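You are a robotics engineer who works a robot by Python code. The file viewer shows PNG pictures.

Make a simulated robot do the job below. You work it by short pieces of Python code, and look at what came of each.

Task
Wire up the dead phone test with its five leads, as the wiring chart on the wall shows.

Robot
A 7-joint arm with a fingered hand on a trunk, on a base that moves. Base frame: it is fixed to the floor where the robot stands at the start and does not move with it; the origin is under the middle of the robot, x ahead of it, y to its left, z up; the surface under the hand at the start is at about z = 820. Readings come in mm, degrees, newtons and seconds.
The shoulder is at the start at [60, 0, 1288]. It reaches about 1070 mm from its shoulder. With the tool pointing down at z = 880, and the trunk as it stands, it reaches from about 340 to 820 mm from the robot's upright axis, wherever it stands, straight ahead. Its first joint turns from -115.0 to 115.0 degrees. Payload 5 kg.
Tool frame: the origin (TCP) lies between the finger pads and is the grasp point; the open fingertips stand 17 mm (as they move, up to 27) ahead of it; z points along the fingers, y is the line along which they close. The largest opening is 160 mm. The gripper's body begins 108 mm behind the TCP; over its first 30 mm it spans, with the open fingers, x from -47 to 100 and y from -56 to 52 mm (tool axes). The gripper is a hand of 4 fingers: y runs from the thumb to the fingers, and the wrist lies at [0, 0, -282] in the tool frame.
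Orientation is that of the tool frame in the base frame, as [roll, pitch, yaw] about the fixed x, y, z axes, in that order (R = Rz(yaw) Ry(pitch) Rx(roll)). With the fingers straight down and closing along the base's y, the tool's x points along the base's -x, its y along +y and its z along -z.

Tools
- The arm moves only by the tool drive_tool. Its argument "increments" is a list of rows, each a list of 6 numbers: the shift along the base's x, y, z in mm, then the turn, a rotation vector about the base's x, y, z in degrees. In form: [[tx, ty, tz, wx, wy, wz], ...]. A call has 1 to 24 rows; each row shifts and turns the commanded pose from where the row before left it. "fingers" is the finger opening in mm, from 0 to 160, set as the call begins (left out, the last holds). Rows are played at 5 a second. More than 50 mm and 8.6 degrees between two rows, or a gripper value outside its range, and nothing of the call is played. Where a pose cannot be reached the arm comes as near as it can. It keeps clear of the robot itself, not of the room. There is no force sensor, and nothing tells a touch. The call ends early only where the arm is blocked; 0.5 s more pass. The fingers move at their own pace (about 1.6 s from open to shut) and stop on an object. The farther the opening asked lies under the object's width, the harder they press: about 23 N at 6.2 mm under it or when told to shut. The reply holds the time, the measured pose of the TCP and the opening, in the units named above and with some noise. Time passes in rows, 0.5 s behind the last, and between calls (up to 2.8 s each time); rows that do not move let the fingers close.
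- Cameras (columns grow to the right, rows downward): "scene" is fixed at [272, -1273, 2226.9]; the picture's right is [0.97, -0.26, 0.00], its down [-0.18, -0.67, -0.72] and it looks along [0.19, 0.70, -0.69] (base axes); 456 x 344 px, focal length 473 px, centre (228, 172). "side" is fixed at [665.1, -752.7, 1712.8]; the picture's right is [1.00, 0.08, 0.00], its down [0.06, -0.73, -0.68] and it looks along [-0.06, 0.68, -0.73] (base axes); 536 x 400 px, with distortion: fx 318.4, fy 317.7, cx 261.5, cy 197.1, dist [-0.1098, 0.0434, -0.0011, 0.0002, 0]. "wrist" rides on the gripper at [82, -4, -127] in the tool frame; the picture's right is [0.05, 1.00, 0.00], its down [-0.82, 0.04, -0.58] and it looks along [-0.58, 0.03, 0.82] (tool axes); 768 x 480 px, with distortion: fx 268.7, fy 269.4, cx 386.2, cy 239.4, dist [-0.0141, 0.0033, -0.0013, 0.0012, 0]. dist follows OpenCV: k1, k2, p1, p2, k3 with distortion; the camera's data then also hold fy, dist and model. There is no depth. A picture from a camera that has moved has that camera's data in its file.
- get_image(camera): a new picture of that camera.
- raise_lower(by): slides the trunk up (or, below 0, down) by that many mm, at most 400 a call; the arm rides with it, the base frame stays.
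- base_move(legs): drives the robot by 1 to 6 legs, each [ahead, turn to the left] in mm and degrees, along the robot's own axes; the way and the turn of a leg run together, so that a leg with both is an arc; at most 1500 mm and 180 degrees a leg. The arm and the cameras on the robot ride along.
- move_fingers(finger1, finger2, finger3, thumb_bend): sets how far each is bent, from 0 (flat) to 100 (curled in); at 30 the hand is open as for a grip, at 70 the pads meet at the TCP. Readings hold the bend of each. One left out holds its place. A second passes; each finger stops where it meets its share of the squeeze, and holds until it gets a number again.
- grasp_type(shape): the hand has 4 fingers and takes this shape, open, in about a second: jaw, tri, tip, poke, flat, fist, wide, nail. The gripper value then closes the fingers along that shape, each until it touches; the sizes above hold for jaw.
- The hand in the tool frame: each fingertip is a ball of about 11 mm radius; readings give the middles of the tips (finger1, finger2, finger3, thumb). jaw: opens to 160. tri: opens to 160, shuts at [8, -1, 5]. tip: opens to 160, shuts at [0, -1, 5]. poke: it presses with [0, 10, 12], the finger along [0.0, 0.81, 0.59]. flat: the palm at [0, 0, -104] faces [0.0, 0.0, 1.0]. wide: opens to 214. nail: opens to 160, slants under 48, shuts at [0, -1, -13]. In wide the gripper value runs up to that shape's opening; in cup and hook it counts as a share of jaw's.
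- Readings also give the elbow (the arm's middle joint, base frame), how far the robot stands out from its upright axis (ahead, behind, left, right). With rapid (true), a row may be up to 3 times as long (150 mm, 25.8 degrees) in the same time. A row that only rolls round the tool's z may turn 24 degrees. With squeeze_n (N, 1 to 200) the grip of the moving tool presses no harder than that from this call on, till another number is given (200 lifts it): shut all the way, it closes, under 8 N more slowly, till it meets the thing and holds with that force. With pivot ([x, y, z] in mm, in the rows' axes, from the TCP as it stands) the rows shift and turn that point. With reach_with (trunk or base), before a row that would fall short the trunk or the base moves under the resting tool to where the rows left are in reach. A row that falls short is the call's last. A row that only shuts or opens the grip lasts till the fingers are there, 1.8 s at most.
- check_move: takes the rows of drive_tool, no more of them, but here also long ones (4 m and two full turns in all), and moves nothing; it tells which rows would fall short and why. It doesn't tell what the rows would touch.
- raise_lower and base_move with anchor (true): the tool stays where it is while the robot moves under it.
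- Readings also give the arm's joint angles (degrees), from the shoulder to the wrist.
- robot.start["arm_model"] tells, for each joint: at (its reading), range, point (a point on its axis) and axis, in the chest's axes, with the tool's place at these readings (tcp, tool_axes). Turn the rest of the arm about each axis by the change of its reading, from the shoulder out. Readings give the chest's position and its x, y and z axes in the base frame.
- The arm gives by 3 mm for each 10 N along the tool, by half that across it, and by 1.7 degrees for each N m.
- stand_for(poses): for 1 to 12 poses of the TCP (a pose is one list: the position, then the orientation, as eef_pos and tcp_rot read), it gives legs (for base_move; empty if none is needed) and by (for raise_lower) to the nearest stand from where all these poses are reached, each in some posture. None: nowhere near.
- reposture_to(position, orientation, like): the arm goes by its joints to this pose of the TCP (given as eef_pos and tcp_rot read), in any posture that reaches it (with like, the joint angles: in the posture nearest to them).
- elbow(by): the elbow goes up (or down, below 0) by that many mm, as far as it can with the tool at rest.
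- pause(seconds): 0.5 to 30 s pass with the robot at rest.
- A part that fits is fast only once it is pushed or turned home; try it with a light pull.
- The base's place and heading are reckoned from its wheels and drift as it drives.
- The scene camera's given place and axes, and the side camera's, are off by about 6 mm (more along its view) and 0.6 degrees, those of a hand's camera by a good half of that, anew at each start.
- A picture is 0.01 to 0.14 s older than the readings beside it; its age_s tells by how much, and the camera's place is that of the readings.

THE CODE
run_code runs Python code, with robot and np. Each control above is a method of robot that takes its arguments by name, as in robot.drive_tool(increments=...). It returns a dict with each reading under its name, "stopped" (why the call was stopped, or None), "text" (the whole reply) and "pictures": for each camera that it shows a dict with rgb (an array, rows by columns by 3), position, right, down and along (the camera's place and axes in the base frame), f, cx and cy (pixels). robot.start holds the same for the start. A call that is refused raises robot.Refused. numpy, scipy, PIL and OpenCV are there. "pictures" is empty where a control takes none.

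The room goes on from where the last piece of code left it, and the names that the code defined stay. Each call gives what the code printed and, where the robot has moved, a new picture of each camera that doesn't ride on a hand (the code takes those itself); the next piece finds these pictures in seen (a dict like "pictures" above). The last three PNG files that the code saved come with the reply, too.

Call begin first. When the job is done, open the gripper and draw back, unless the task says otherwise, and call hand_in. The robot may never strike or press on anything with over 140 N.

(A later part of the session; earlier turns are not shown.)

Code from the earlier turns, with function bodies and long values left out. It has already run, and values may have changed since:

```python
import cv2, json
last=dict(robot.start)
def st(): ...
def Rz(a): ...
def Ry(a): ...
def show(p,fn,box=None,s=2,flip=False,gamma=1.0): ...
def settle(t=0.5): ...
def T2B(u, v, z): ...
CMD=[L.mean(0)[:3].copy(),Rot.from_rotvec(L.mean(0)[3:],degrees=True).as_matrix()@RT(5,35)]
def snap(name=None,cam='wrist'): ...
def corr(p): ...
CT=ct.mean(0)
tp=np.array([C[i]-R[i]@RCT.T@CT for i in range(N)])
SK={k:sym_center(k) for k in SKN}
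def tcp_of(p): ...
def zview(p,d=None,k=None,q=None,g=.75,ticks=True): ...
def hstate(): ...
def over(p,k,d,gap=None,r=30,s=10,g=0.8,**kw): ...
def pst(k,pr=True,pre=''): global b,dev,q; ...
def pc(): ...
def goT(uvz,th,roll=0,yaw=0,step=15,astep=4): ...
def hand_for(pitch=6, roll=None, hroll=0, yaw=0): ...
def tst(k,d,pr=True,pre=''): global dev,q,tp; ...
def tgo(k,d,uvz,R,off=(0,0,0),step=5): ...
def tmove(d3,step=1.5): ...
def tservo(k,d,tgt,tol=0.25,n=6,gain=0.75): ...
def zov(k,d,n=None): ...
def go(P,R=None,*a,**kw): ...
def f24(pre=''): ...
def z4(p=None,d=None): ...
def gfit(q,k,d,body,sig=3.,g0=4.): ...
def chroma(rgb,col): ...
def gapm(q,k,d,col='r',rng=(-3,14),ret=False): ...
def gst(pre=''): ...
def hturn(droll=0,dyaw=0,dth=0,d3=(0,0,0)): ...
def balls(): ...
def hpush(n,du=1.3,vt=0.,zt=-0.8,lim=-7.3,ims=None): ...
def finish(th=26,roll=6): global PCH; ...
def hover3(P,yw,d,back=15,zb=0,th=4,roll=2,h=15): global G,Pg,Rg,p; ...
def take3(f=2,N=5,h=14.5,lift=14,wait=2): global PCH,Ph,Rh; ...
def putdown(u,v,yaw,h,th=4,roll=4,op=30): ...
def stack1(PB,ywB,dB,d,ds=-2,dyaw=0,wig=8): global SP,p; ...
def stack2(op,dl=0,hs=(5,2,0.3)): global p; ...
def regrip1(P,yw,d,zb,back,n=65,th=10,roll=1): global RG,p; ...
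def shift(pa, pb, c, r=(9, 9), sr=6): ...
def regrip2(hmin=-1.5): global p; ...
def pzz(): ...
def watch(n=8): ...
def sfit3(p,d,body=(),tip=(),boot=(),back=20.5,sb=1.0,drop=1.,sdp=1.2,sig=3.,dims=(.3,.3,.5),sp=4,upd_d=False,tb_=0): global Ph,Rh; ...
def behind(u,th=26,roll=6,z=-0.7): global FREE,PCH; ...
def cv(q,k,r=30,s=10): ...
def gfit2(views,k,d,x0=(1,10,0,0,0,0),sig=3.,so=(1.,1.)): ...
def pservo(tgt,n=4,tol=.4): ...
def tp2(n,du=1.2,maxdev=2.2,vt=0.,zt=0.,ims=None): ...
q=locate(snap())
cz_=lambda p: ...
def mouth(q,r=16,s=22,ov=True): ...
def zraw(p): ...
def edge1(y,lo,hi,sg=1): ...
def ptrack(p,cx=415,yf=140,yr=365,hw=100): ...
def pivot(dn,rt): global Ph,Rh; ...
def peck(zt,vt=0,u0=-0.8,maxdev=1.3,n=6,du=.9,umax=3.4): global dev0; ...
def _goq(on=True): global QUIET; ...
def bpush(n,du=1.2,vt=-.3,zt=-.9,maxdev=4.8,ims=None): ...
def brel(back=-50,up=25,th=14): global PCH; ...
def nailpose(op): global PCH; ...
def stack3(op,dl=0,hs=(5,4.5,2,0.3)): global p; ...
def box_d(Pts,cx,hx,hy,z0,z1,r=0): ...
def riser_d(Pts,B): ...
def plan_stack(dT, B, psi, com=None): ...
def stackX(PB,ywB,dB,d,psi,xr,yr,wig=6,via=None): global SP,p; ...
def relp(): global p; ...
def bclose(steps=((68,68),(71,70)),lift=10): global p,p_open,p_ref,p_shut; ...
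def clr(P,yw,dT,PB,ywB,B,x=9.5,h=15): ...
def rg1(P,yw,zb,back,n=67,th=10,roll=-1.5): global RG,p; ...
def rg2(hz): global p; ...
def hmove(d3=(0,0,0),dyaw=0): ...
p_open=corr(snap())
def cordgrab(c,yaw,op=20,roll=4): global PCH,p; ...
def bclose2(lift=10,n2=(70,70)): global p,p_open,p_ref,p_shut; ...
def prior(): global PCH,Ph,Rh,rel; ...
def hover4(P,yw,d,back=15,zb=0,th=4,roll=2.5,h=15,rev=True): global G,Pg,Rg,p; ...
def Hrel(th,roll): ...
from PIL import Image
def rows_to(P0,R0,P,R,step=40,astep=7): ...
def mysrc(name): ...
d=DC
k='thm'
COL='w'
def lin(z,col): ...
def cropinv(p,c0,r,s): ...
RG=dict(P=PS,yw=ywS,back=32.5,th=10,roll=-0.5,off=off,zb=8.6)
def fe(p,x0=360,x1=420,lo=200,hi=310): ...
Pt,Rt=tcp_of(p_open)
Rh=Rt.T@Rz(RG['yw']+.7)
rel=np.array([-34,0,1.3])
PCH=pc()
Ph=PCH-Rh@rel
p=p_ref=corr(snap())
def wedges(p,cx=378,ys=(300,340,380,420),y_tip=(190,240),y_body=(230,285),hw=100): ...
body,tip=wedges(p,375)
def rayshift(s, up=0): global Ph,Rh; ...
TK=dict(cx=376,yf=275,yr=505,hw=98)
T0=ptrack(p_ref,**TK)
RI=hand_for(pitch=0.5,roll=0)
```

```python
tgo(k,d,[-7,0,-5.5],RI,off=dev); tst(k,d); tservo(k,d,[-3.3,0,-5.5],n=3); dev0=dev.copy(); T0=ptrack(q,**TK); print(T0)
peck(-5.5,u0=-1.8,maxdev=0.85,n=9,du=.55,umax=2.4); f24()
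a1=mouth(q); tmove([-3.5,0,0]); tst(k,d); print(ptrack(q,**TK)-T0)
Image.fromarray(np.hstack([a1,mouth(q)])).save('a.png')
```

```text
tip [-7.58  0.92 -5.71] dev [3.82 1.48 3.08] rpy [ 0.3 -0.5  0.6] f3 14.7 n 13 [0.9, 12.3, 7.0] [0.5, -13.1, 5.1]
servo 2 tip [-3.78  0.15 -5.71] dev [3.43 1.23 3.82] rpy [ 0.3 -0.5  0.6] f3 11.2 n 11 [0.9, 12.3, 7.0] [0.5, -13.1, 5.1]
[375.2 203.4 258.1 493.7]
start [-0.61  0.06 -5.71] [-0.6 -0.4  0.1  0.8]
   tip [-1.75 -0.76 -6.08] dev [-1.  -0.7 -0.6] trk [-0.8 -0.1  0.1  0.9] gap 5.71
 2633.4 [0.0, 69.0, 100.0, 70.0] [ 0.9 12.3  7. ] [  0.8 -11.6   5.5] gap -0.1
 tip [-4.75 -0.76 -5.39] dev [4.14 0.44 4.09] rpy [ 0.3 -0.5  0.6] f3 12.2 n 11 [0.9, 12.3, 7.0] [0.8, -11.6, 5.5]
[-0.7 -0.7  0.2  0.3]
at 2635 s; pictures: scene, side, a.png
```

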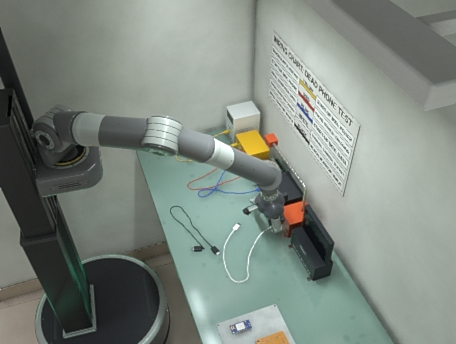

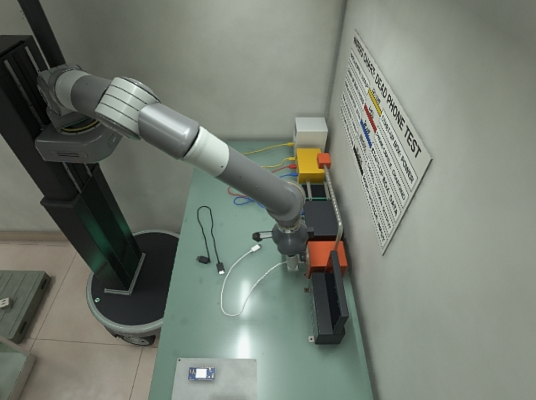

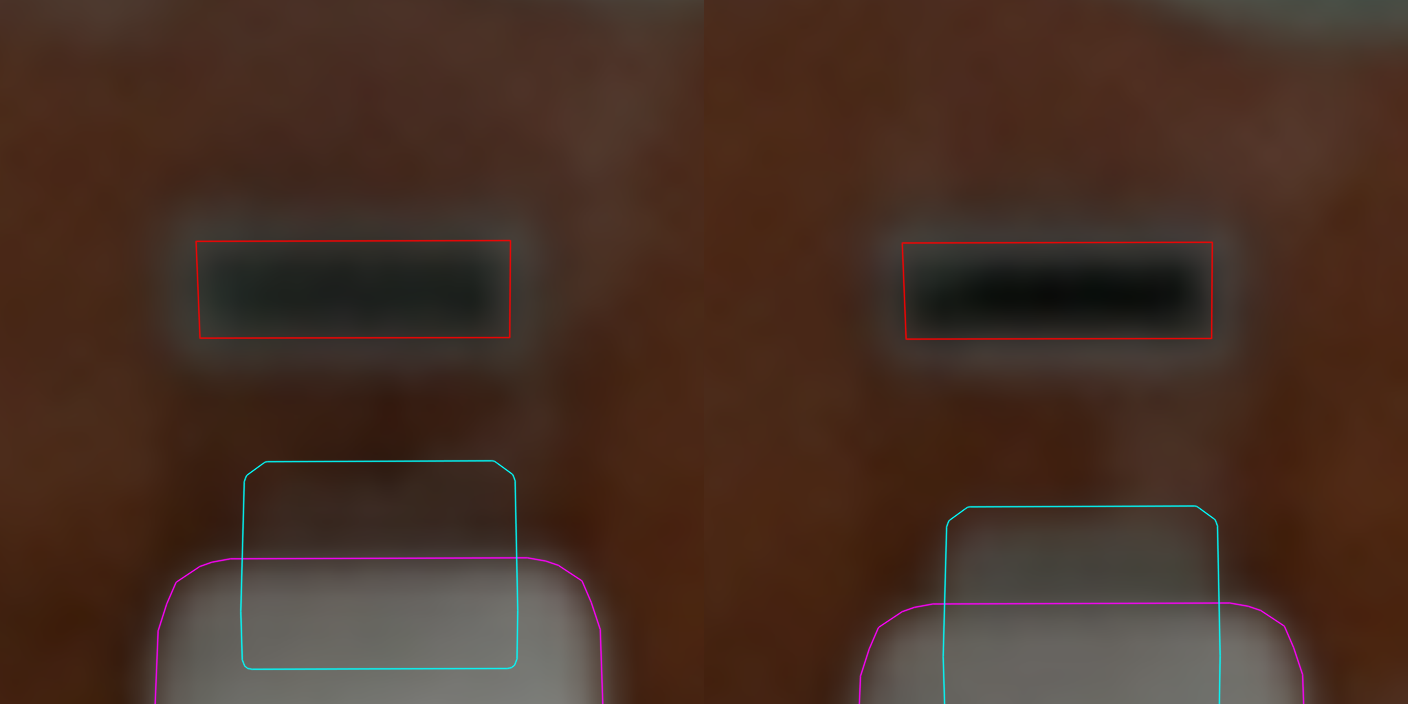

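```python
def touch(zt,vt=0,u1=2.2,du=.5,lim=1.1,free=None):
    # creep in; stop when the tip lags the command by lim mm (mean of two steps)
    global dev0
    ds=[] if free is None else [np.array(free)]*3
    lag=[]
    for i in range(16):
        tst(k,d,pr=False)
        if tp[0]<-1.2 and not any(l>lim for l in lag): ds.append(dev.copy())
        dev0=np.mean(ds,0); cm=tp-dev+dev0; lag.append((dev0-dev)[0])
        print('exp',cm.round(2),'tip',tp.round(2),'lag %.1f'%lag[-1],'trk',ptrack(q,**TK)-T0,'gap',gapm(q,k,d,COL))
        if cm[0]>u1 or (tp[0]>-1.2 and len(lag)>1 and (lag[-1]+lag[-2])/2>lim): break
        tmove([du,np.clip(.7*(vt-cm[1]),-.5,.5),np.clip(.7*(zt-cm[2]),-.5,.5)])
    f24()
tmove([1.2,0.3,0]); touch(-5.5,free=[4.0,0.9,3.7],u1=2.2); a1=mouth(q)
tmove([-4,0,0]); tst(k,d); print(ptrack(q,**TK)-T0)
Image.fromarray(np.hstack([a1,mouth(q)])).save('a.png')
```

```text
exp [-3.84  0.03 -5.74] tip [-4.28  0.13 -5.62] lag 0.4 trk [-1.  -1.3  1.  -0.8] gap 5.83
exp [-3.32 -0.05 -5.43] tip [-3.26 -0.28 -4.85] lag -0.1 trk [-1.  -0.9  1.1 -1.2] gap 5.58
exp [-2.81  0.06 -5.44] tip [-2.74  0.42 -5.25] lag -0.1 trk [-0.8 -0.6  1.3  0. ] gap 5.61
exp [-2.23  0.02 -5.48] tip [-1.75  0.   -5.5 ] lag -0.5 trk [-1.3 -0.4  1.   0.3] gap 5.65
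exp [-1.73 -0.   -5.49] tip [-1.77 -0.03 -5.44] lag 0.0 trk [-1.5 -0.4  1.1 -0.6] gap 5.6
exp [-1.29 -0.   -5.49] tip [-1.75 -0.02 -5.43] lag 0.5 trk [-1.4 -0.9  0.8 -0.1] gap 5.57
exp [-0.79 -0.   -5.5 ] tip [-0.42  0.45 -5.71] lag -0.4 trk [-1.4 -0.6  0.2  0.8] gap 5.38
exp [-0.29 -0.   -5.5 ] tip [-0.28  0.01 -5.21] lag -0.0 trk [-3.6 -1.4  4.   1.6] gap 5.64
exp [ 0.21 -0.   -5.5 ] tip [-0.05  0.5  -5.65] lag 0.3 trk [1.2 0.4 3.5 0.9] gap 5.81
exp [ 0.71 -0.   -5.5 ] tip [-0.09  0.19 -6.03] lag 0.8 trk [-2.3 -1.2  0.3  2. ] gap 5.36
exp [ 1.21 -0.   -5.5 ] tip [ 0.06 -0.38 -5.64] lag 1.2 trk [-9.1  0.7  4.1  3.9] gap 5.75
exp [ 1.71 -0.   -5.5 ] tip [ 0.21  0.   -5.76] lag 1.5 trk [-4.  -1.8  4.8  5. ] gap 5.7
 2646.4 [0.0, 69.0, 100.0, 70.0] [ 0.9 12.3  7. ] [  0.8 -11.6   5.5] gap -0.1
 tip [-1.78 -0.37 -5.55] dev [4.41 0.57 3.88] rpy [ 0.3 -0.3  0.6] f3 9.3 n 12 [0.9, 12.3, 7.0] [0.8, -11.6, 5.5]
[-1.9 -1.7  3.9  0.6]
at 2648 s; pictures: scene, side, a.png
```

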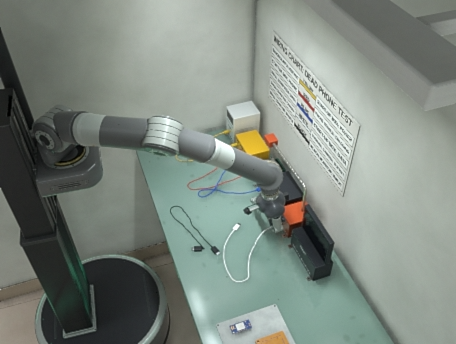

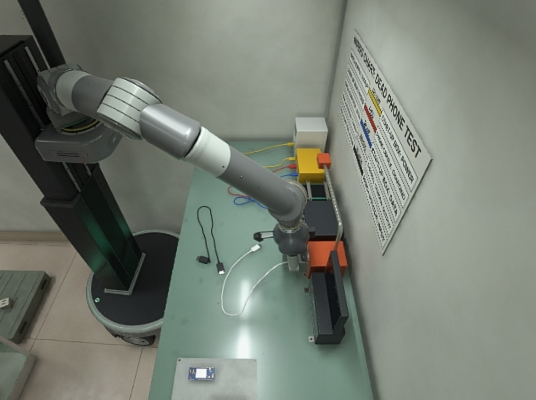

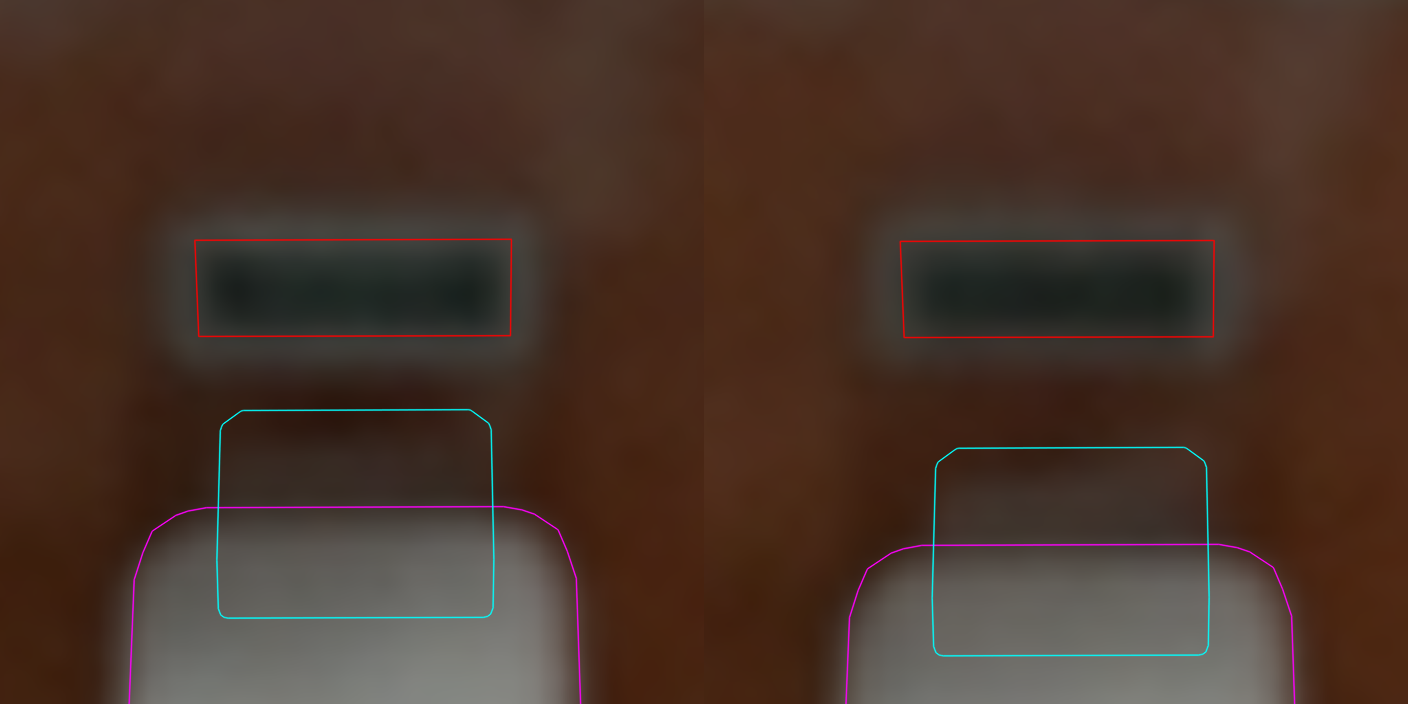

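```python
pivot(0.7,-0.15); rayshift(0.3); RI=hand_for(pitch=0.5,roll=0)
tgo(k,d,[-5,0,-3],RI,off=dev0,step=2); tgo(k,d,[-3.3,0,0],RI,off=dev0,step=2); tst(k,d); T0=ptrack(q,**TK); print(T0); a1=mouth(q)
touch(0,free=dev0,u1=2.8,lim=1.1)
Image.fromarray(np.hstack([a1,mouth(q)])).save('a.png'); Image.fromarray(zov(k,d)).save('b.png')
```

```text
go err [4.48 1.87 4.6 ] [-0.02  0.39  0.57]
 tip [-2.95  0.19 -0.04] dev [4.26 1.13 3.89] rpy [ 0.1 -0.2  0.7] f3 14.1 n 12 [0.9, 12.3, 7.0] [0.8, -11.6, 5.5]
[372.6 201.4 260.8 490.8]
exp [-3.21  0.05 -0.01] tip [-2.94  0.19 -0.05] lag -0.3 trk [ 0.  -0.4  0.1 -0.3] gap 10.63
exp [-2.76  0.05 -0.02] tip [-2.97  0.21 -0.09] lag 0.2 trk [ 0.3 -0.7 -0.5  1.2] gap 10.67
exp [-2.21 -0.03 -0.07] tip [-1.96 -0.24 -0.39] lag -0.3 trk [ 0.2 -0.3 -0.1  1.6] gap 10.04
exp [-1.75 -0.04 -0.07] tip [-1.97 -0.24 -0.34] lag 0.2 trk [ 0.1 -0.2 -0.1  0.2] gap 9.99
exp [-1.34 -0.04 -0.06] tip [-1.98 -0.24 -0.35] lag 0.6 trk [ 0.2  0.  -0.2  0.5] gap 10.01
exp [-0.84 -0.01 -0.02] tip [-0.91  0.14 -0.49] lag 0.1 trk [  5.1   3.3 -11.3  -0.1] gap 7.99
exp [-0.34 -0.   -0.01] tip [-0.88  0.21 -0.46] lag 0.5 trk [  5.4   3.  -10.9  -0.3] gap 7.97
exp [ 0.16 -0.   -0.  ] tip [-0.86  0.21 -0.46] lag 1.0 trk [  5.1   3.3 -10.6   1.3] gap 7.97
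exp [ 0.66 -0.   -0.  ] tip [-0.3  -0.27 -0.56] lag 1.0 trk [ -0.7   0.3 -11.    1.4] gap 7.48
exp [ 1.16 -0.   -0.  ] tip [ 0.49 -0.58 -0.63] lag 0.7 trk [ -3.6   1.  -11.2   3.8] gap 6.75
exp [ 1.66 -0.   -0.  ] tip [ 0.74 -0.2  -0.7 ] lag 0.9 trk [ -0.3   0.1 -10.7   3. ] gap 6.61
exp [ 2.16 -0.   -0.  ] tip [ 0.75 -0.22 -0.71] lag 1.4 trk [ -0.3  -0.3 -11.1   2.1] gap 6.56
 2659.6 [0.0, 69.0, 100.0, 70.0] [ 0.9 12.3  7. ] [  0.8 -11.6   5.5] gap -0.1
at 2660 s; pictures: scene, side, a.png, b.png
```

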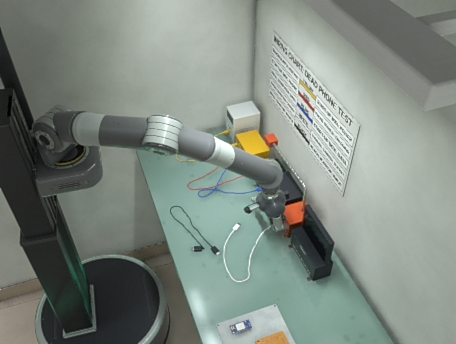

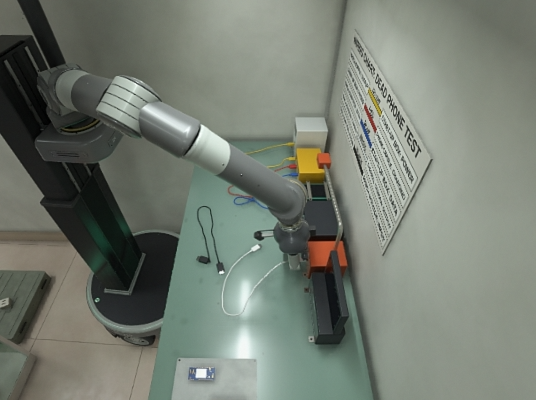

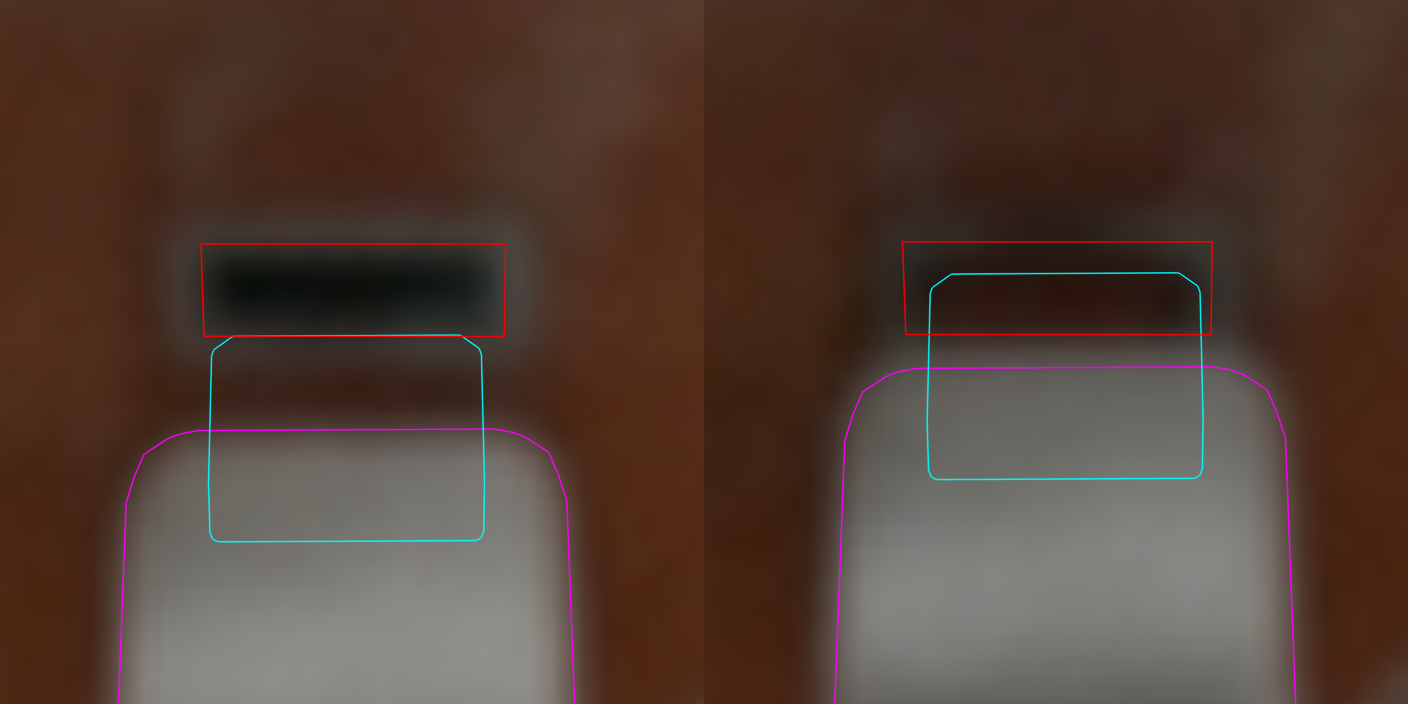

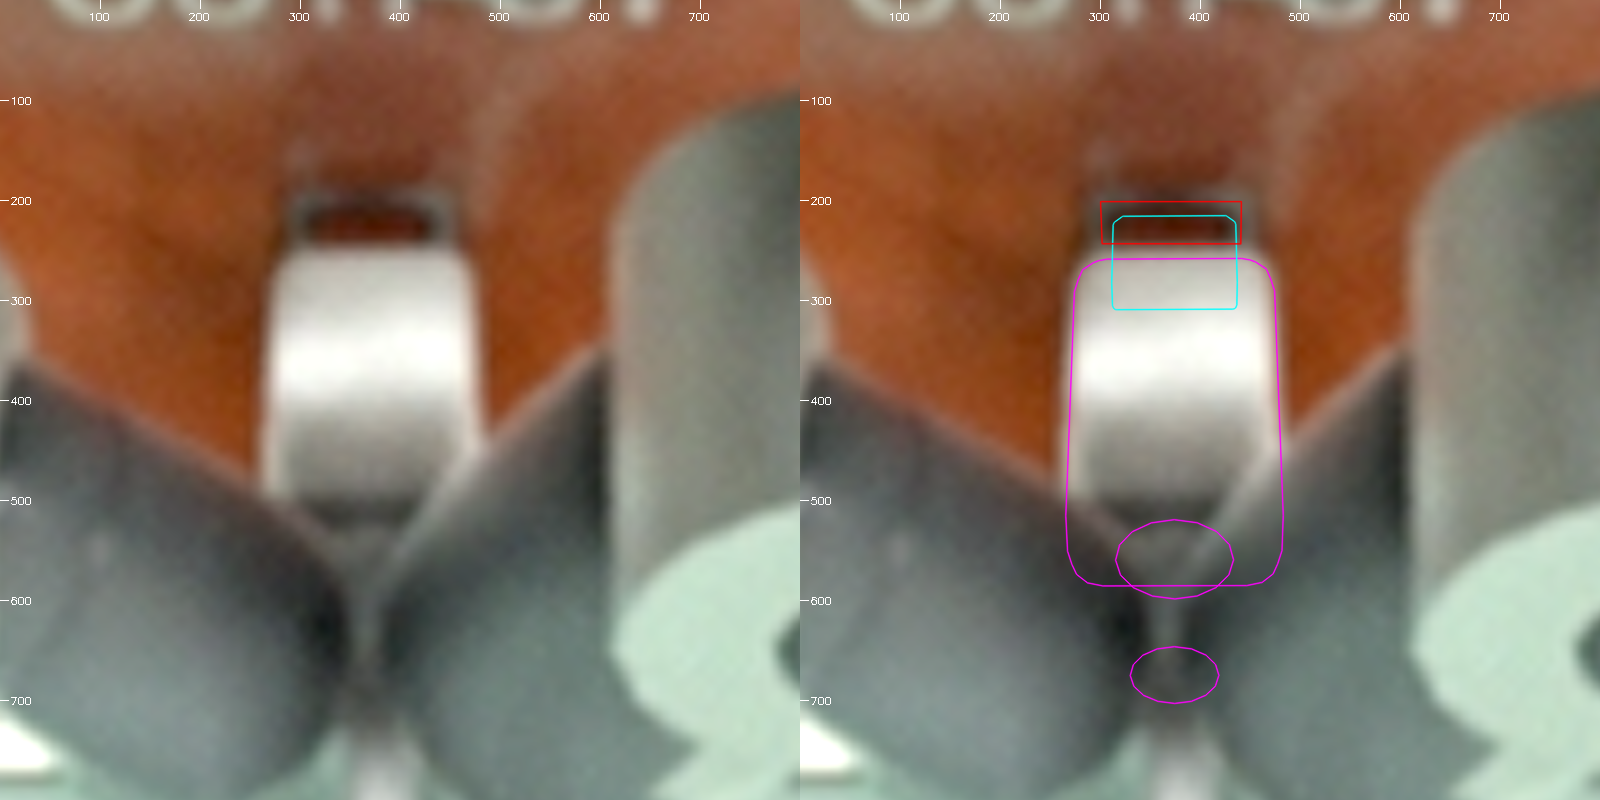

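```python
T0=ptrack(q,**TK); ims=[]
def bpush2(n,du=1.0,vt=-.2,zt=0,maxdev=5.6,ims=None,lim=(14,22)):
    f0=np.array(last['fingertips'])
    for i in range(n):
        tmove([du,np.clip(.5*(vt-tp[1]),-.4,.4),np.clip(.5*(zt-tp[2]),-.4,.4)]); tst(k,d,pr=False); f=np.array(last['fingertips'])
        tk=ptrack(q,**TK)-T0
        print('tip',tp.round(2),'dev',(dev-dev0).round(1),'trk',tk,'gap',gapm(q,k,d,COL),f[1],f[3])
        if ims is not None: ims.append(cv2.resize(zview(q,ticks=False)[50:750,130:660],None,fx=.5,fy=.5,interpolation=cv2.INTER_AREA))
        if (dev-dev0)[0]<-maxdev or abs(tk[0])>lim[0] or abs(tk[2])>lim[1] or abs(f[3,1]-f0[3,1])>2.4: break
bpush2(5,ims=ims)
Image.fromarray(np.hstack(ims)).save('a.png')
```

```text
tip [ 1.23 -0.25  0.05] dev [-1.9 -0.3 -0.3] trk [-0.7 -0.4  7.1  2.8] gap 5.95 [ 0.9 12.3  7. ] [  0.8 -11.6   5.5]
tip [ 1.4  -0.34 -0.27] dev [-2.8 -0.4 -0.6] trk [-1.4 -0.2  5.2  2.9] gap 5.94 [ 0.9 12.3  7. ] [  0.8 -11.6   5.5]
tip [ 1.95  0.02 -0.69] dev [-3.2 -0.1 -1.2] trk [1.2 0.2 2.6 4.1] gap 5.56 [ 0.9 12.3  7. ] [  0.8 -11.6   5.5]
tip [ 2.56 -0.06  0.32] dev [-3.6 -0.1 -0.5] trk [ 0.4  0.  12.   6.6] gap 4.67 [ 0.9 12.3  7. ] [  0.8 -11.6   5.5]
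tip [ 2.9  -0.23 -0.25] dev [-4.3 -0.2 -0.9] trk [-0.2 -0.3  9.7  5.9] gap 4.78 [ 0.9 12.3  7. ] [  0.8 -11.6   5.5]
at 2664 s; pictures: scene, side, a.png
```

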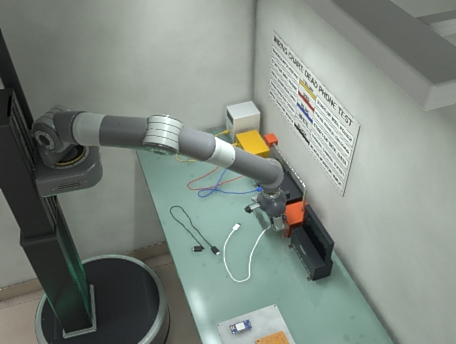

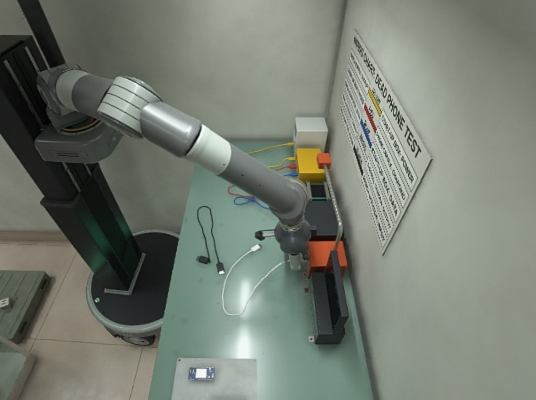

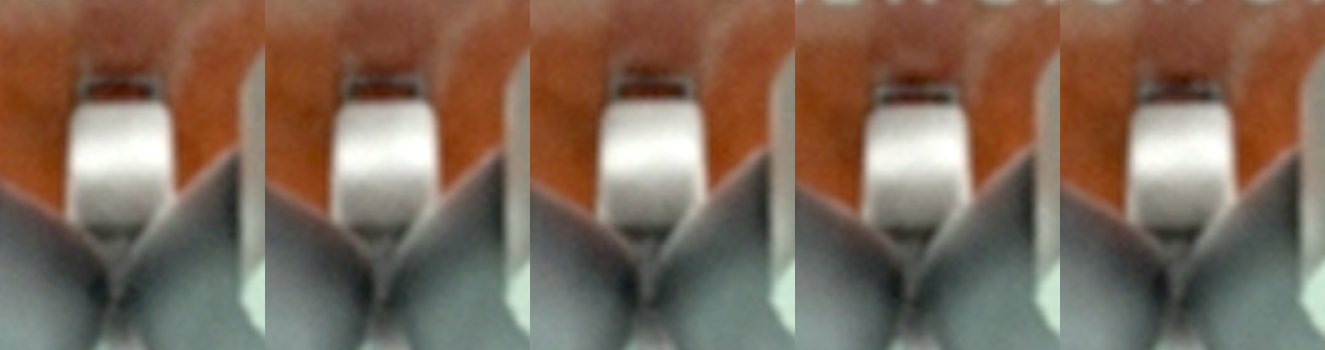

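```python
ims=[]; bpush2(6,ims=ims,zt=-.1,maxdev=5.8,lim=(14,26))
Image.fromarray(np.hstack(ims)).save('a.png')
```

```text
tip [ 3.52 -0.37  0.25] dev [-4.6 -0.3 -0.5] trk [-1.4 -0.1 14.   9. ] gap 4.02 [ 0.9 12.3  7. ] [  0.8 -11.6   5.5]
tip [ 6.7   0.06 -0.05] dev [-2.5  0.  -0.6] trk [ 9.8  2.1 29.8 18.9] gap 2.78 [ 0.1 10.9  6.9] [ -0.8 -14.2   3.8]
at 2667 s; pictures: scene, side, a.png
```

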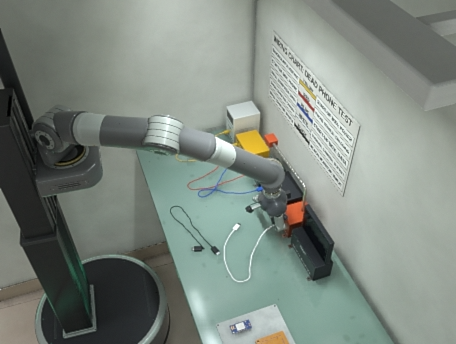

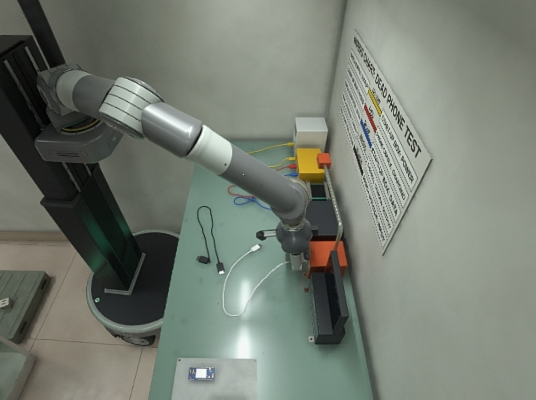

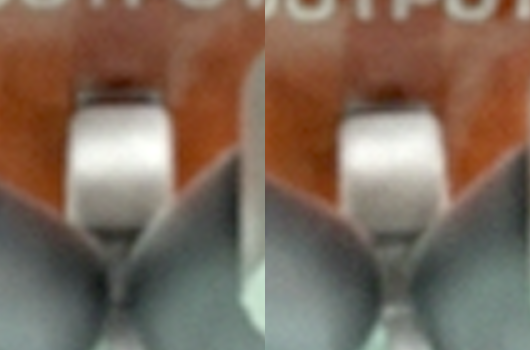

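```python
tst(k,d); f24(); print(ptrack(q,**TK)-T0,gapm(q,k,d,COL)); Image.fromarray(zov(k,d)).save('a.png')
Image.fromarray(np.hstack([over(q,k,d,2,r=30,s=10),over(q,k,d,0,r=30,s=10)])).save('b.png')
```

```text
tip [ 6.7   0.06 -0.05] dev [1.4  0.96 3.15] rpy [ 0.2 -0.   0.8] f3 7.1 n 12 [0.1, 10.9, 6.9] [-0.8, -14.2, 3.8]
 2666.8 [0.0, 70.0, 100.0, 69.0] [ 0.1 10.9  6.9] [ -0.8 -14.2   3.8] gap 1.3
[10.2  1.9 29.8 18.8] 2.79
at 2667 s; pictures: a.png, b.png
```

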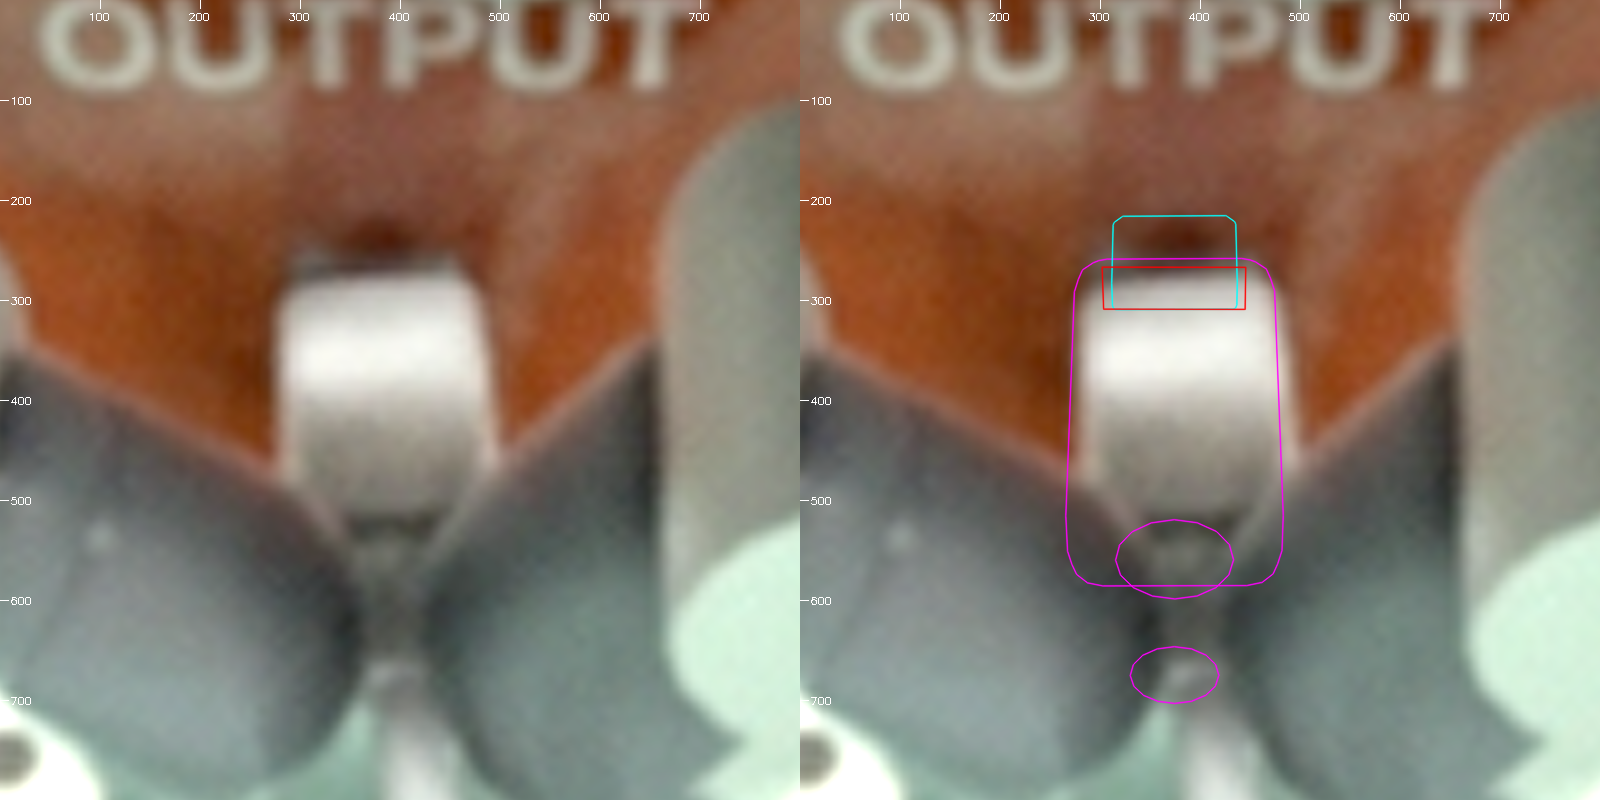

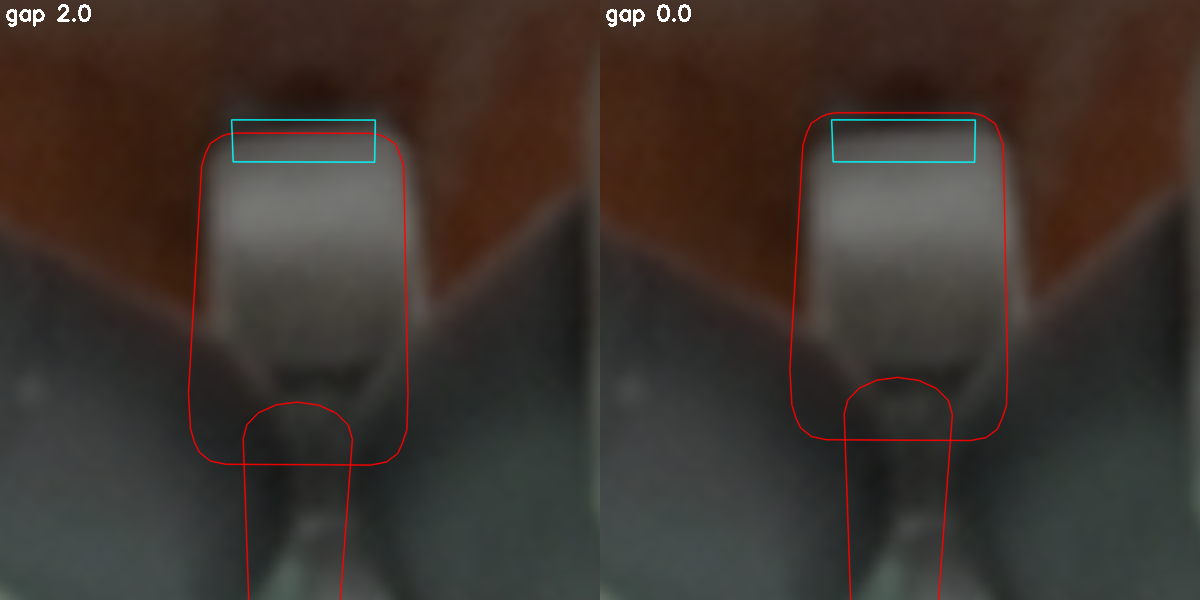

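```python
tmove([0,1.0,-0.6],step=.6); tst(k,d); print(ptrack(q,**TK)-T0,gapm(q,k,d,COL))
T0=ptrack(q,**TK); ims=[]; bpush2(5,ims=ims,vt=1.1,zt=-.8,maxdev=5.3,lim=(14,20))
Image.fromarray(np.hstack(ims)).save('a.png')
Image.fromarray(np.hstack([over(q,k,d,None,r=30,s=10),over(q,k,d,0,r=30,s=10)])).save('b.png')
```

```text
tip [ 6.43  0.5  -1.11] dev [1.13 0.4  2.7 ] rpy [0.1 0.  0.6] f3 6.5 n 13 [0.1, 13.5, 7.7] [-0.4, -11.8, 5.4]
[ 4.6  6.3 23.7 39.2] 3.6
tip [ 7.27  0.5  -0.63] dev [-2.9 -0.8 -0.7] trk [ 6.4 -4.1  5.9 -8.7] gap 2.8 [-0.4 12.8  6. ] [  0.4 -13.5   5. ]
tip [ 8.29  2.   -0.75] dev [-2.9  0.4 -0.8] trk [ 24.5   3.8   1.2 -11.9] gap 1.32 [ 0.1 11.   6.7] [ -0.1 -14.6   2.4]
at 2671 s; pictures: scene, side, a.png, b.png
```

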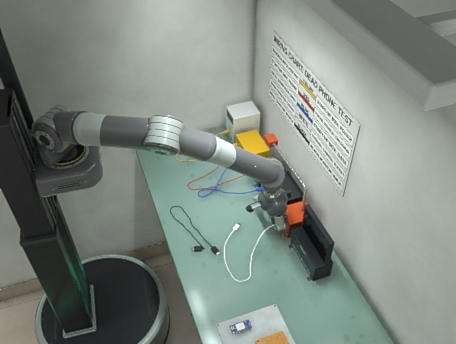

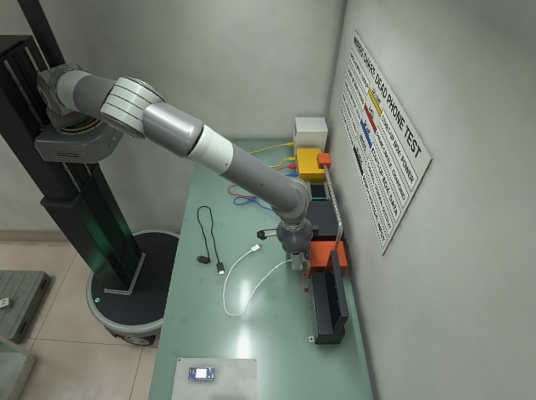

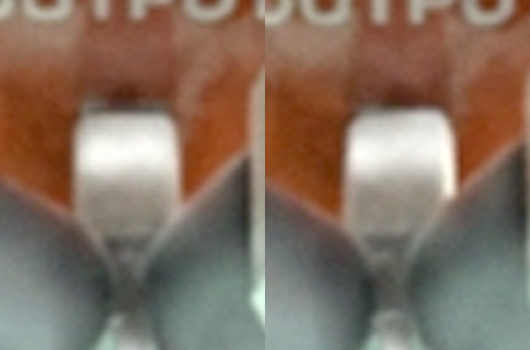

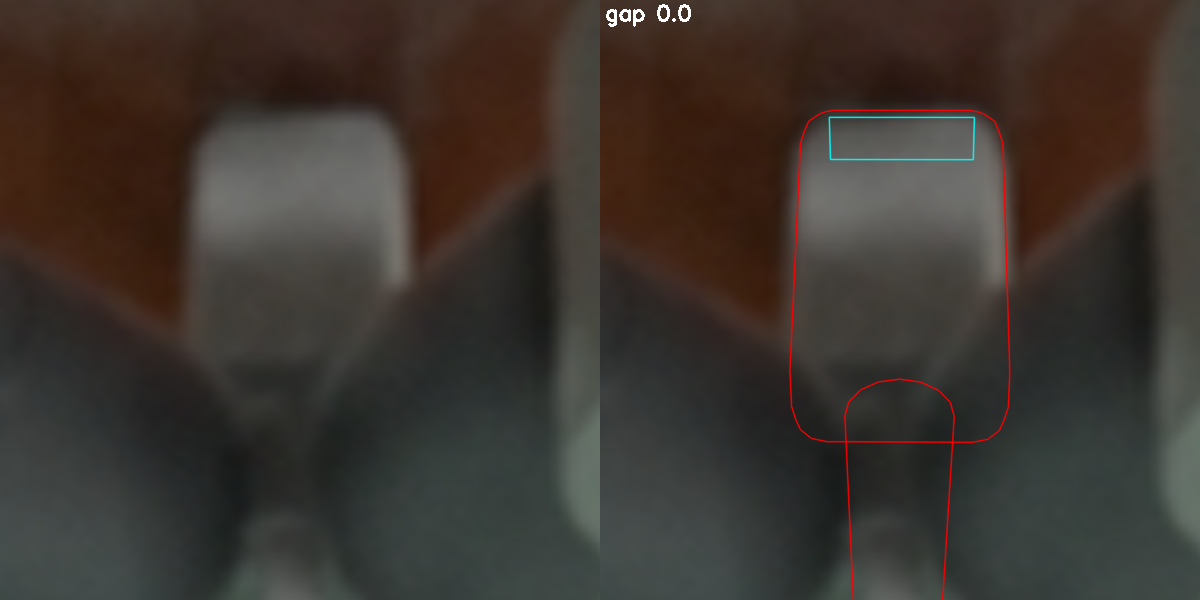

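```python
T0=ptrack(q,**TK); ims=[]; bpush2(4,du=.9,ims=ims,vt=1.6,zt=-.8,maxdev=4.8,lim=(14,22))
Image.fromarray(np.hstack(ims)).save('a.png')
Image.fromarray(np.hstack([over(q,k,d,None,r=30,s=10),over(q,k,d,0,r=30,s=10)])).save('b.png')
```

```text
tip [ 8.35  1.71 -0.59] dev [-3.7  0.3 -0.6] trk [-6.9 -2.5  1.4  0. ] gap 1.25 [-0.1 11.4  7.2] [ -0.2 -12.9   2.9]
tip [ 8.55  1.38 -1.11] dev [-4.4  0.  -1. ] trk [-9.8 -3.4 -3.8 -0.8] gap 1.19 [-0.1 11.4  7.2] [ -0.2 -12.9   2.9]
tip [ 9.96  1.52 -0.75] dev [-3.9  0.  -0.8] trk [-8.4 -3.9  8.6 13.6] gap 0.65 [ 0.1 12.6  6.2] [ -0.4 -15.    5.6]
tip [10.16  1.61 -0.79] dev [-4.6  0.1 -0.8] trk [-7.8 -3.6  8.   6. ] gap 0.31 [ 0.4 11.5  7.3] [  0.3 -14.2   3.9]
at 2675 s; pictures: scene, side, a.png, b.png
```

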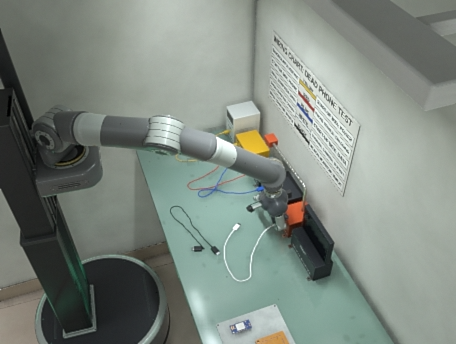

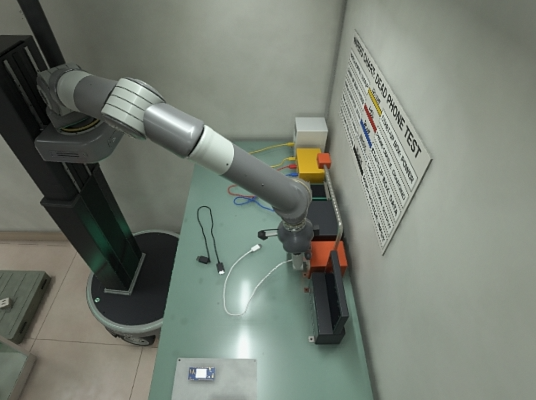

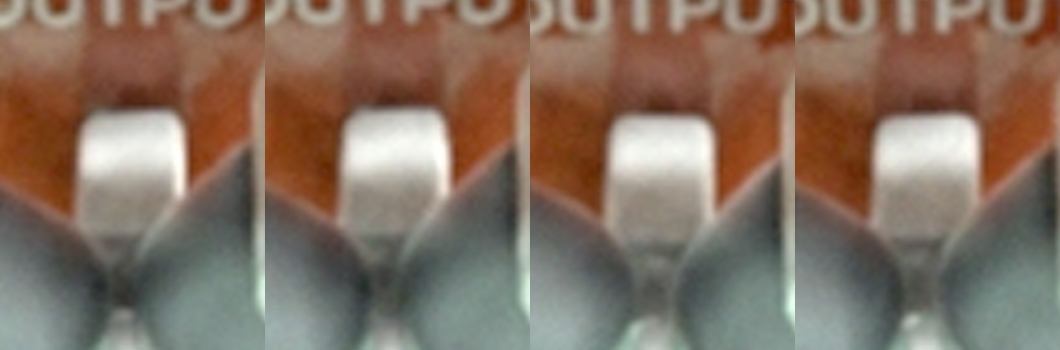

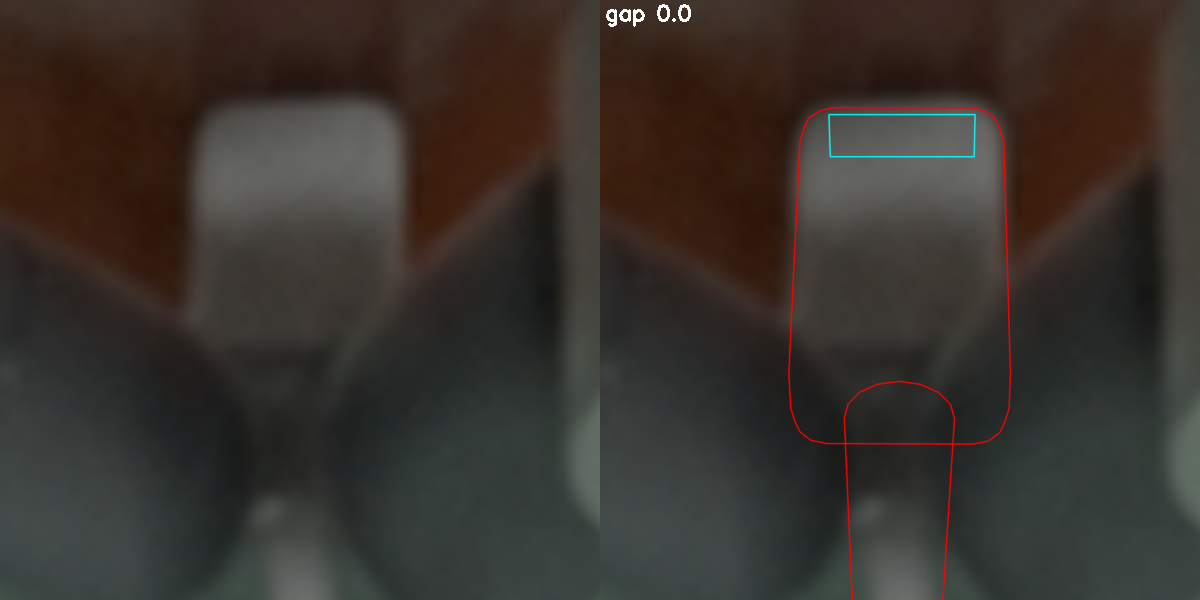

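```python
T0=ptrack(q,**TK); ims=[]; bpush2(2,du=.6,ims=ims,vt=1.4,zt=-1.0,maxdev=5.2,lim=(14,22)); tst(k,d)
Image.fromarray(np.hstack([over(q,k,d,None,r=30,s=10),over(q,k,d,0,r=30,s=10)])).save('b.png')
```

```text
tip [10.24  1.14 -1.05] dev [-5.1 -0.3 -1. ] trk [-5.2 -3.9 -1.   2. ] gap 0.39 [ 0.4 11.5  7.3] [  0.3 -14.2   3.9]
tip [10.24  1.13 -1.06] dev [-5.7 -0.4 -1. ] trk [-5.7 -3.5 -1.1  2.1] gap 0.36 [-0.1 12.4  7.7] [  0.3 -14.2   3.9]
 tip [10.24  1.13 -1.05] dev [-1.86  0.51  2.76] rpy [0.3 0.3 0.7] f3 4.4 n 12 [-0.1, 12.4, 7.7] [0.3, -14.2, 3.9]
at 2676 s; pictures: scene, side, b.png
```

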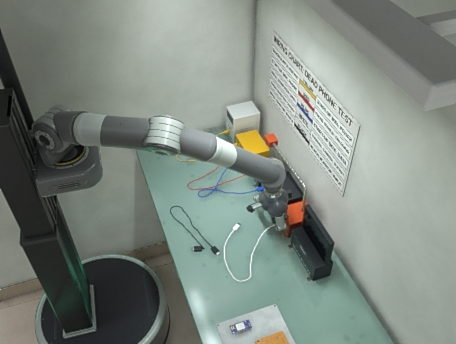

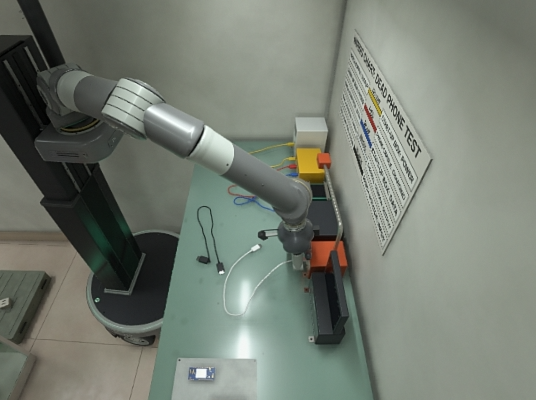

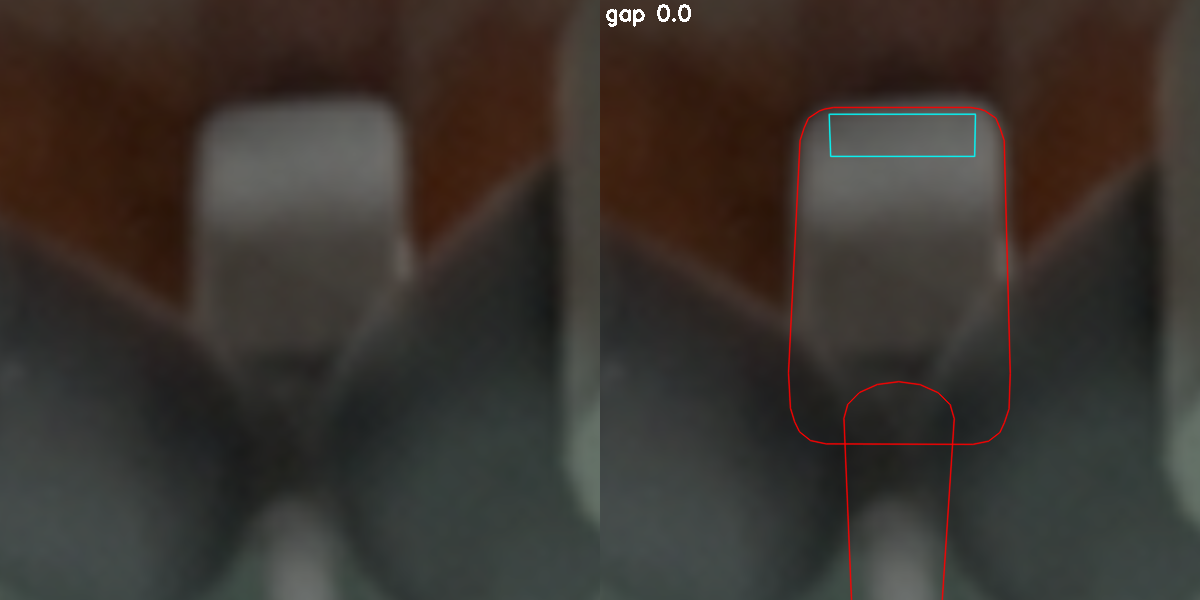

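```python
dev=dev+np.array([0.6,0,0]); brel()
a1=np.array(Image.open('a.png'))
goT((720,SK[k][1],938),0,0,0); settle(); pst(k); print('gap',gapm(q,k,d,COL))
Image.fromarray(np.hstack([over(q,k,d,0,r=30,s=8),over(q,k,d,None,r=30,s=8)])).save('b.png'); show(q,'w.png',None,2,True)
```

```text
2678.5 [0.0, 63.0, 100.0, 62.0] [ 0.  24.5  7.2] [  0.2 -27.5   3.2] gap 28.2
gap 0.31
go err [ 5.11 -0.28  4.5 ] [0.3  0.03 0.4 ]
 pinch [-21.28  -0.08  76.03] dev-free [-0.13 -0.41  3.6 ] n 14 [0.0, 24.5, 7.2] [0.2, -26.9, 4.2]
gap 0.39
at 2682 s; pictures: scene, side, a.png, b.png, w.png
```

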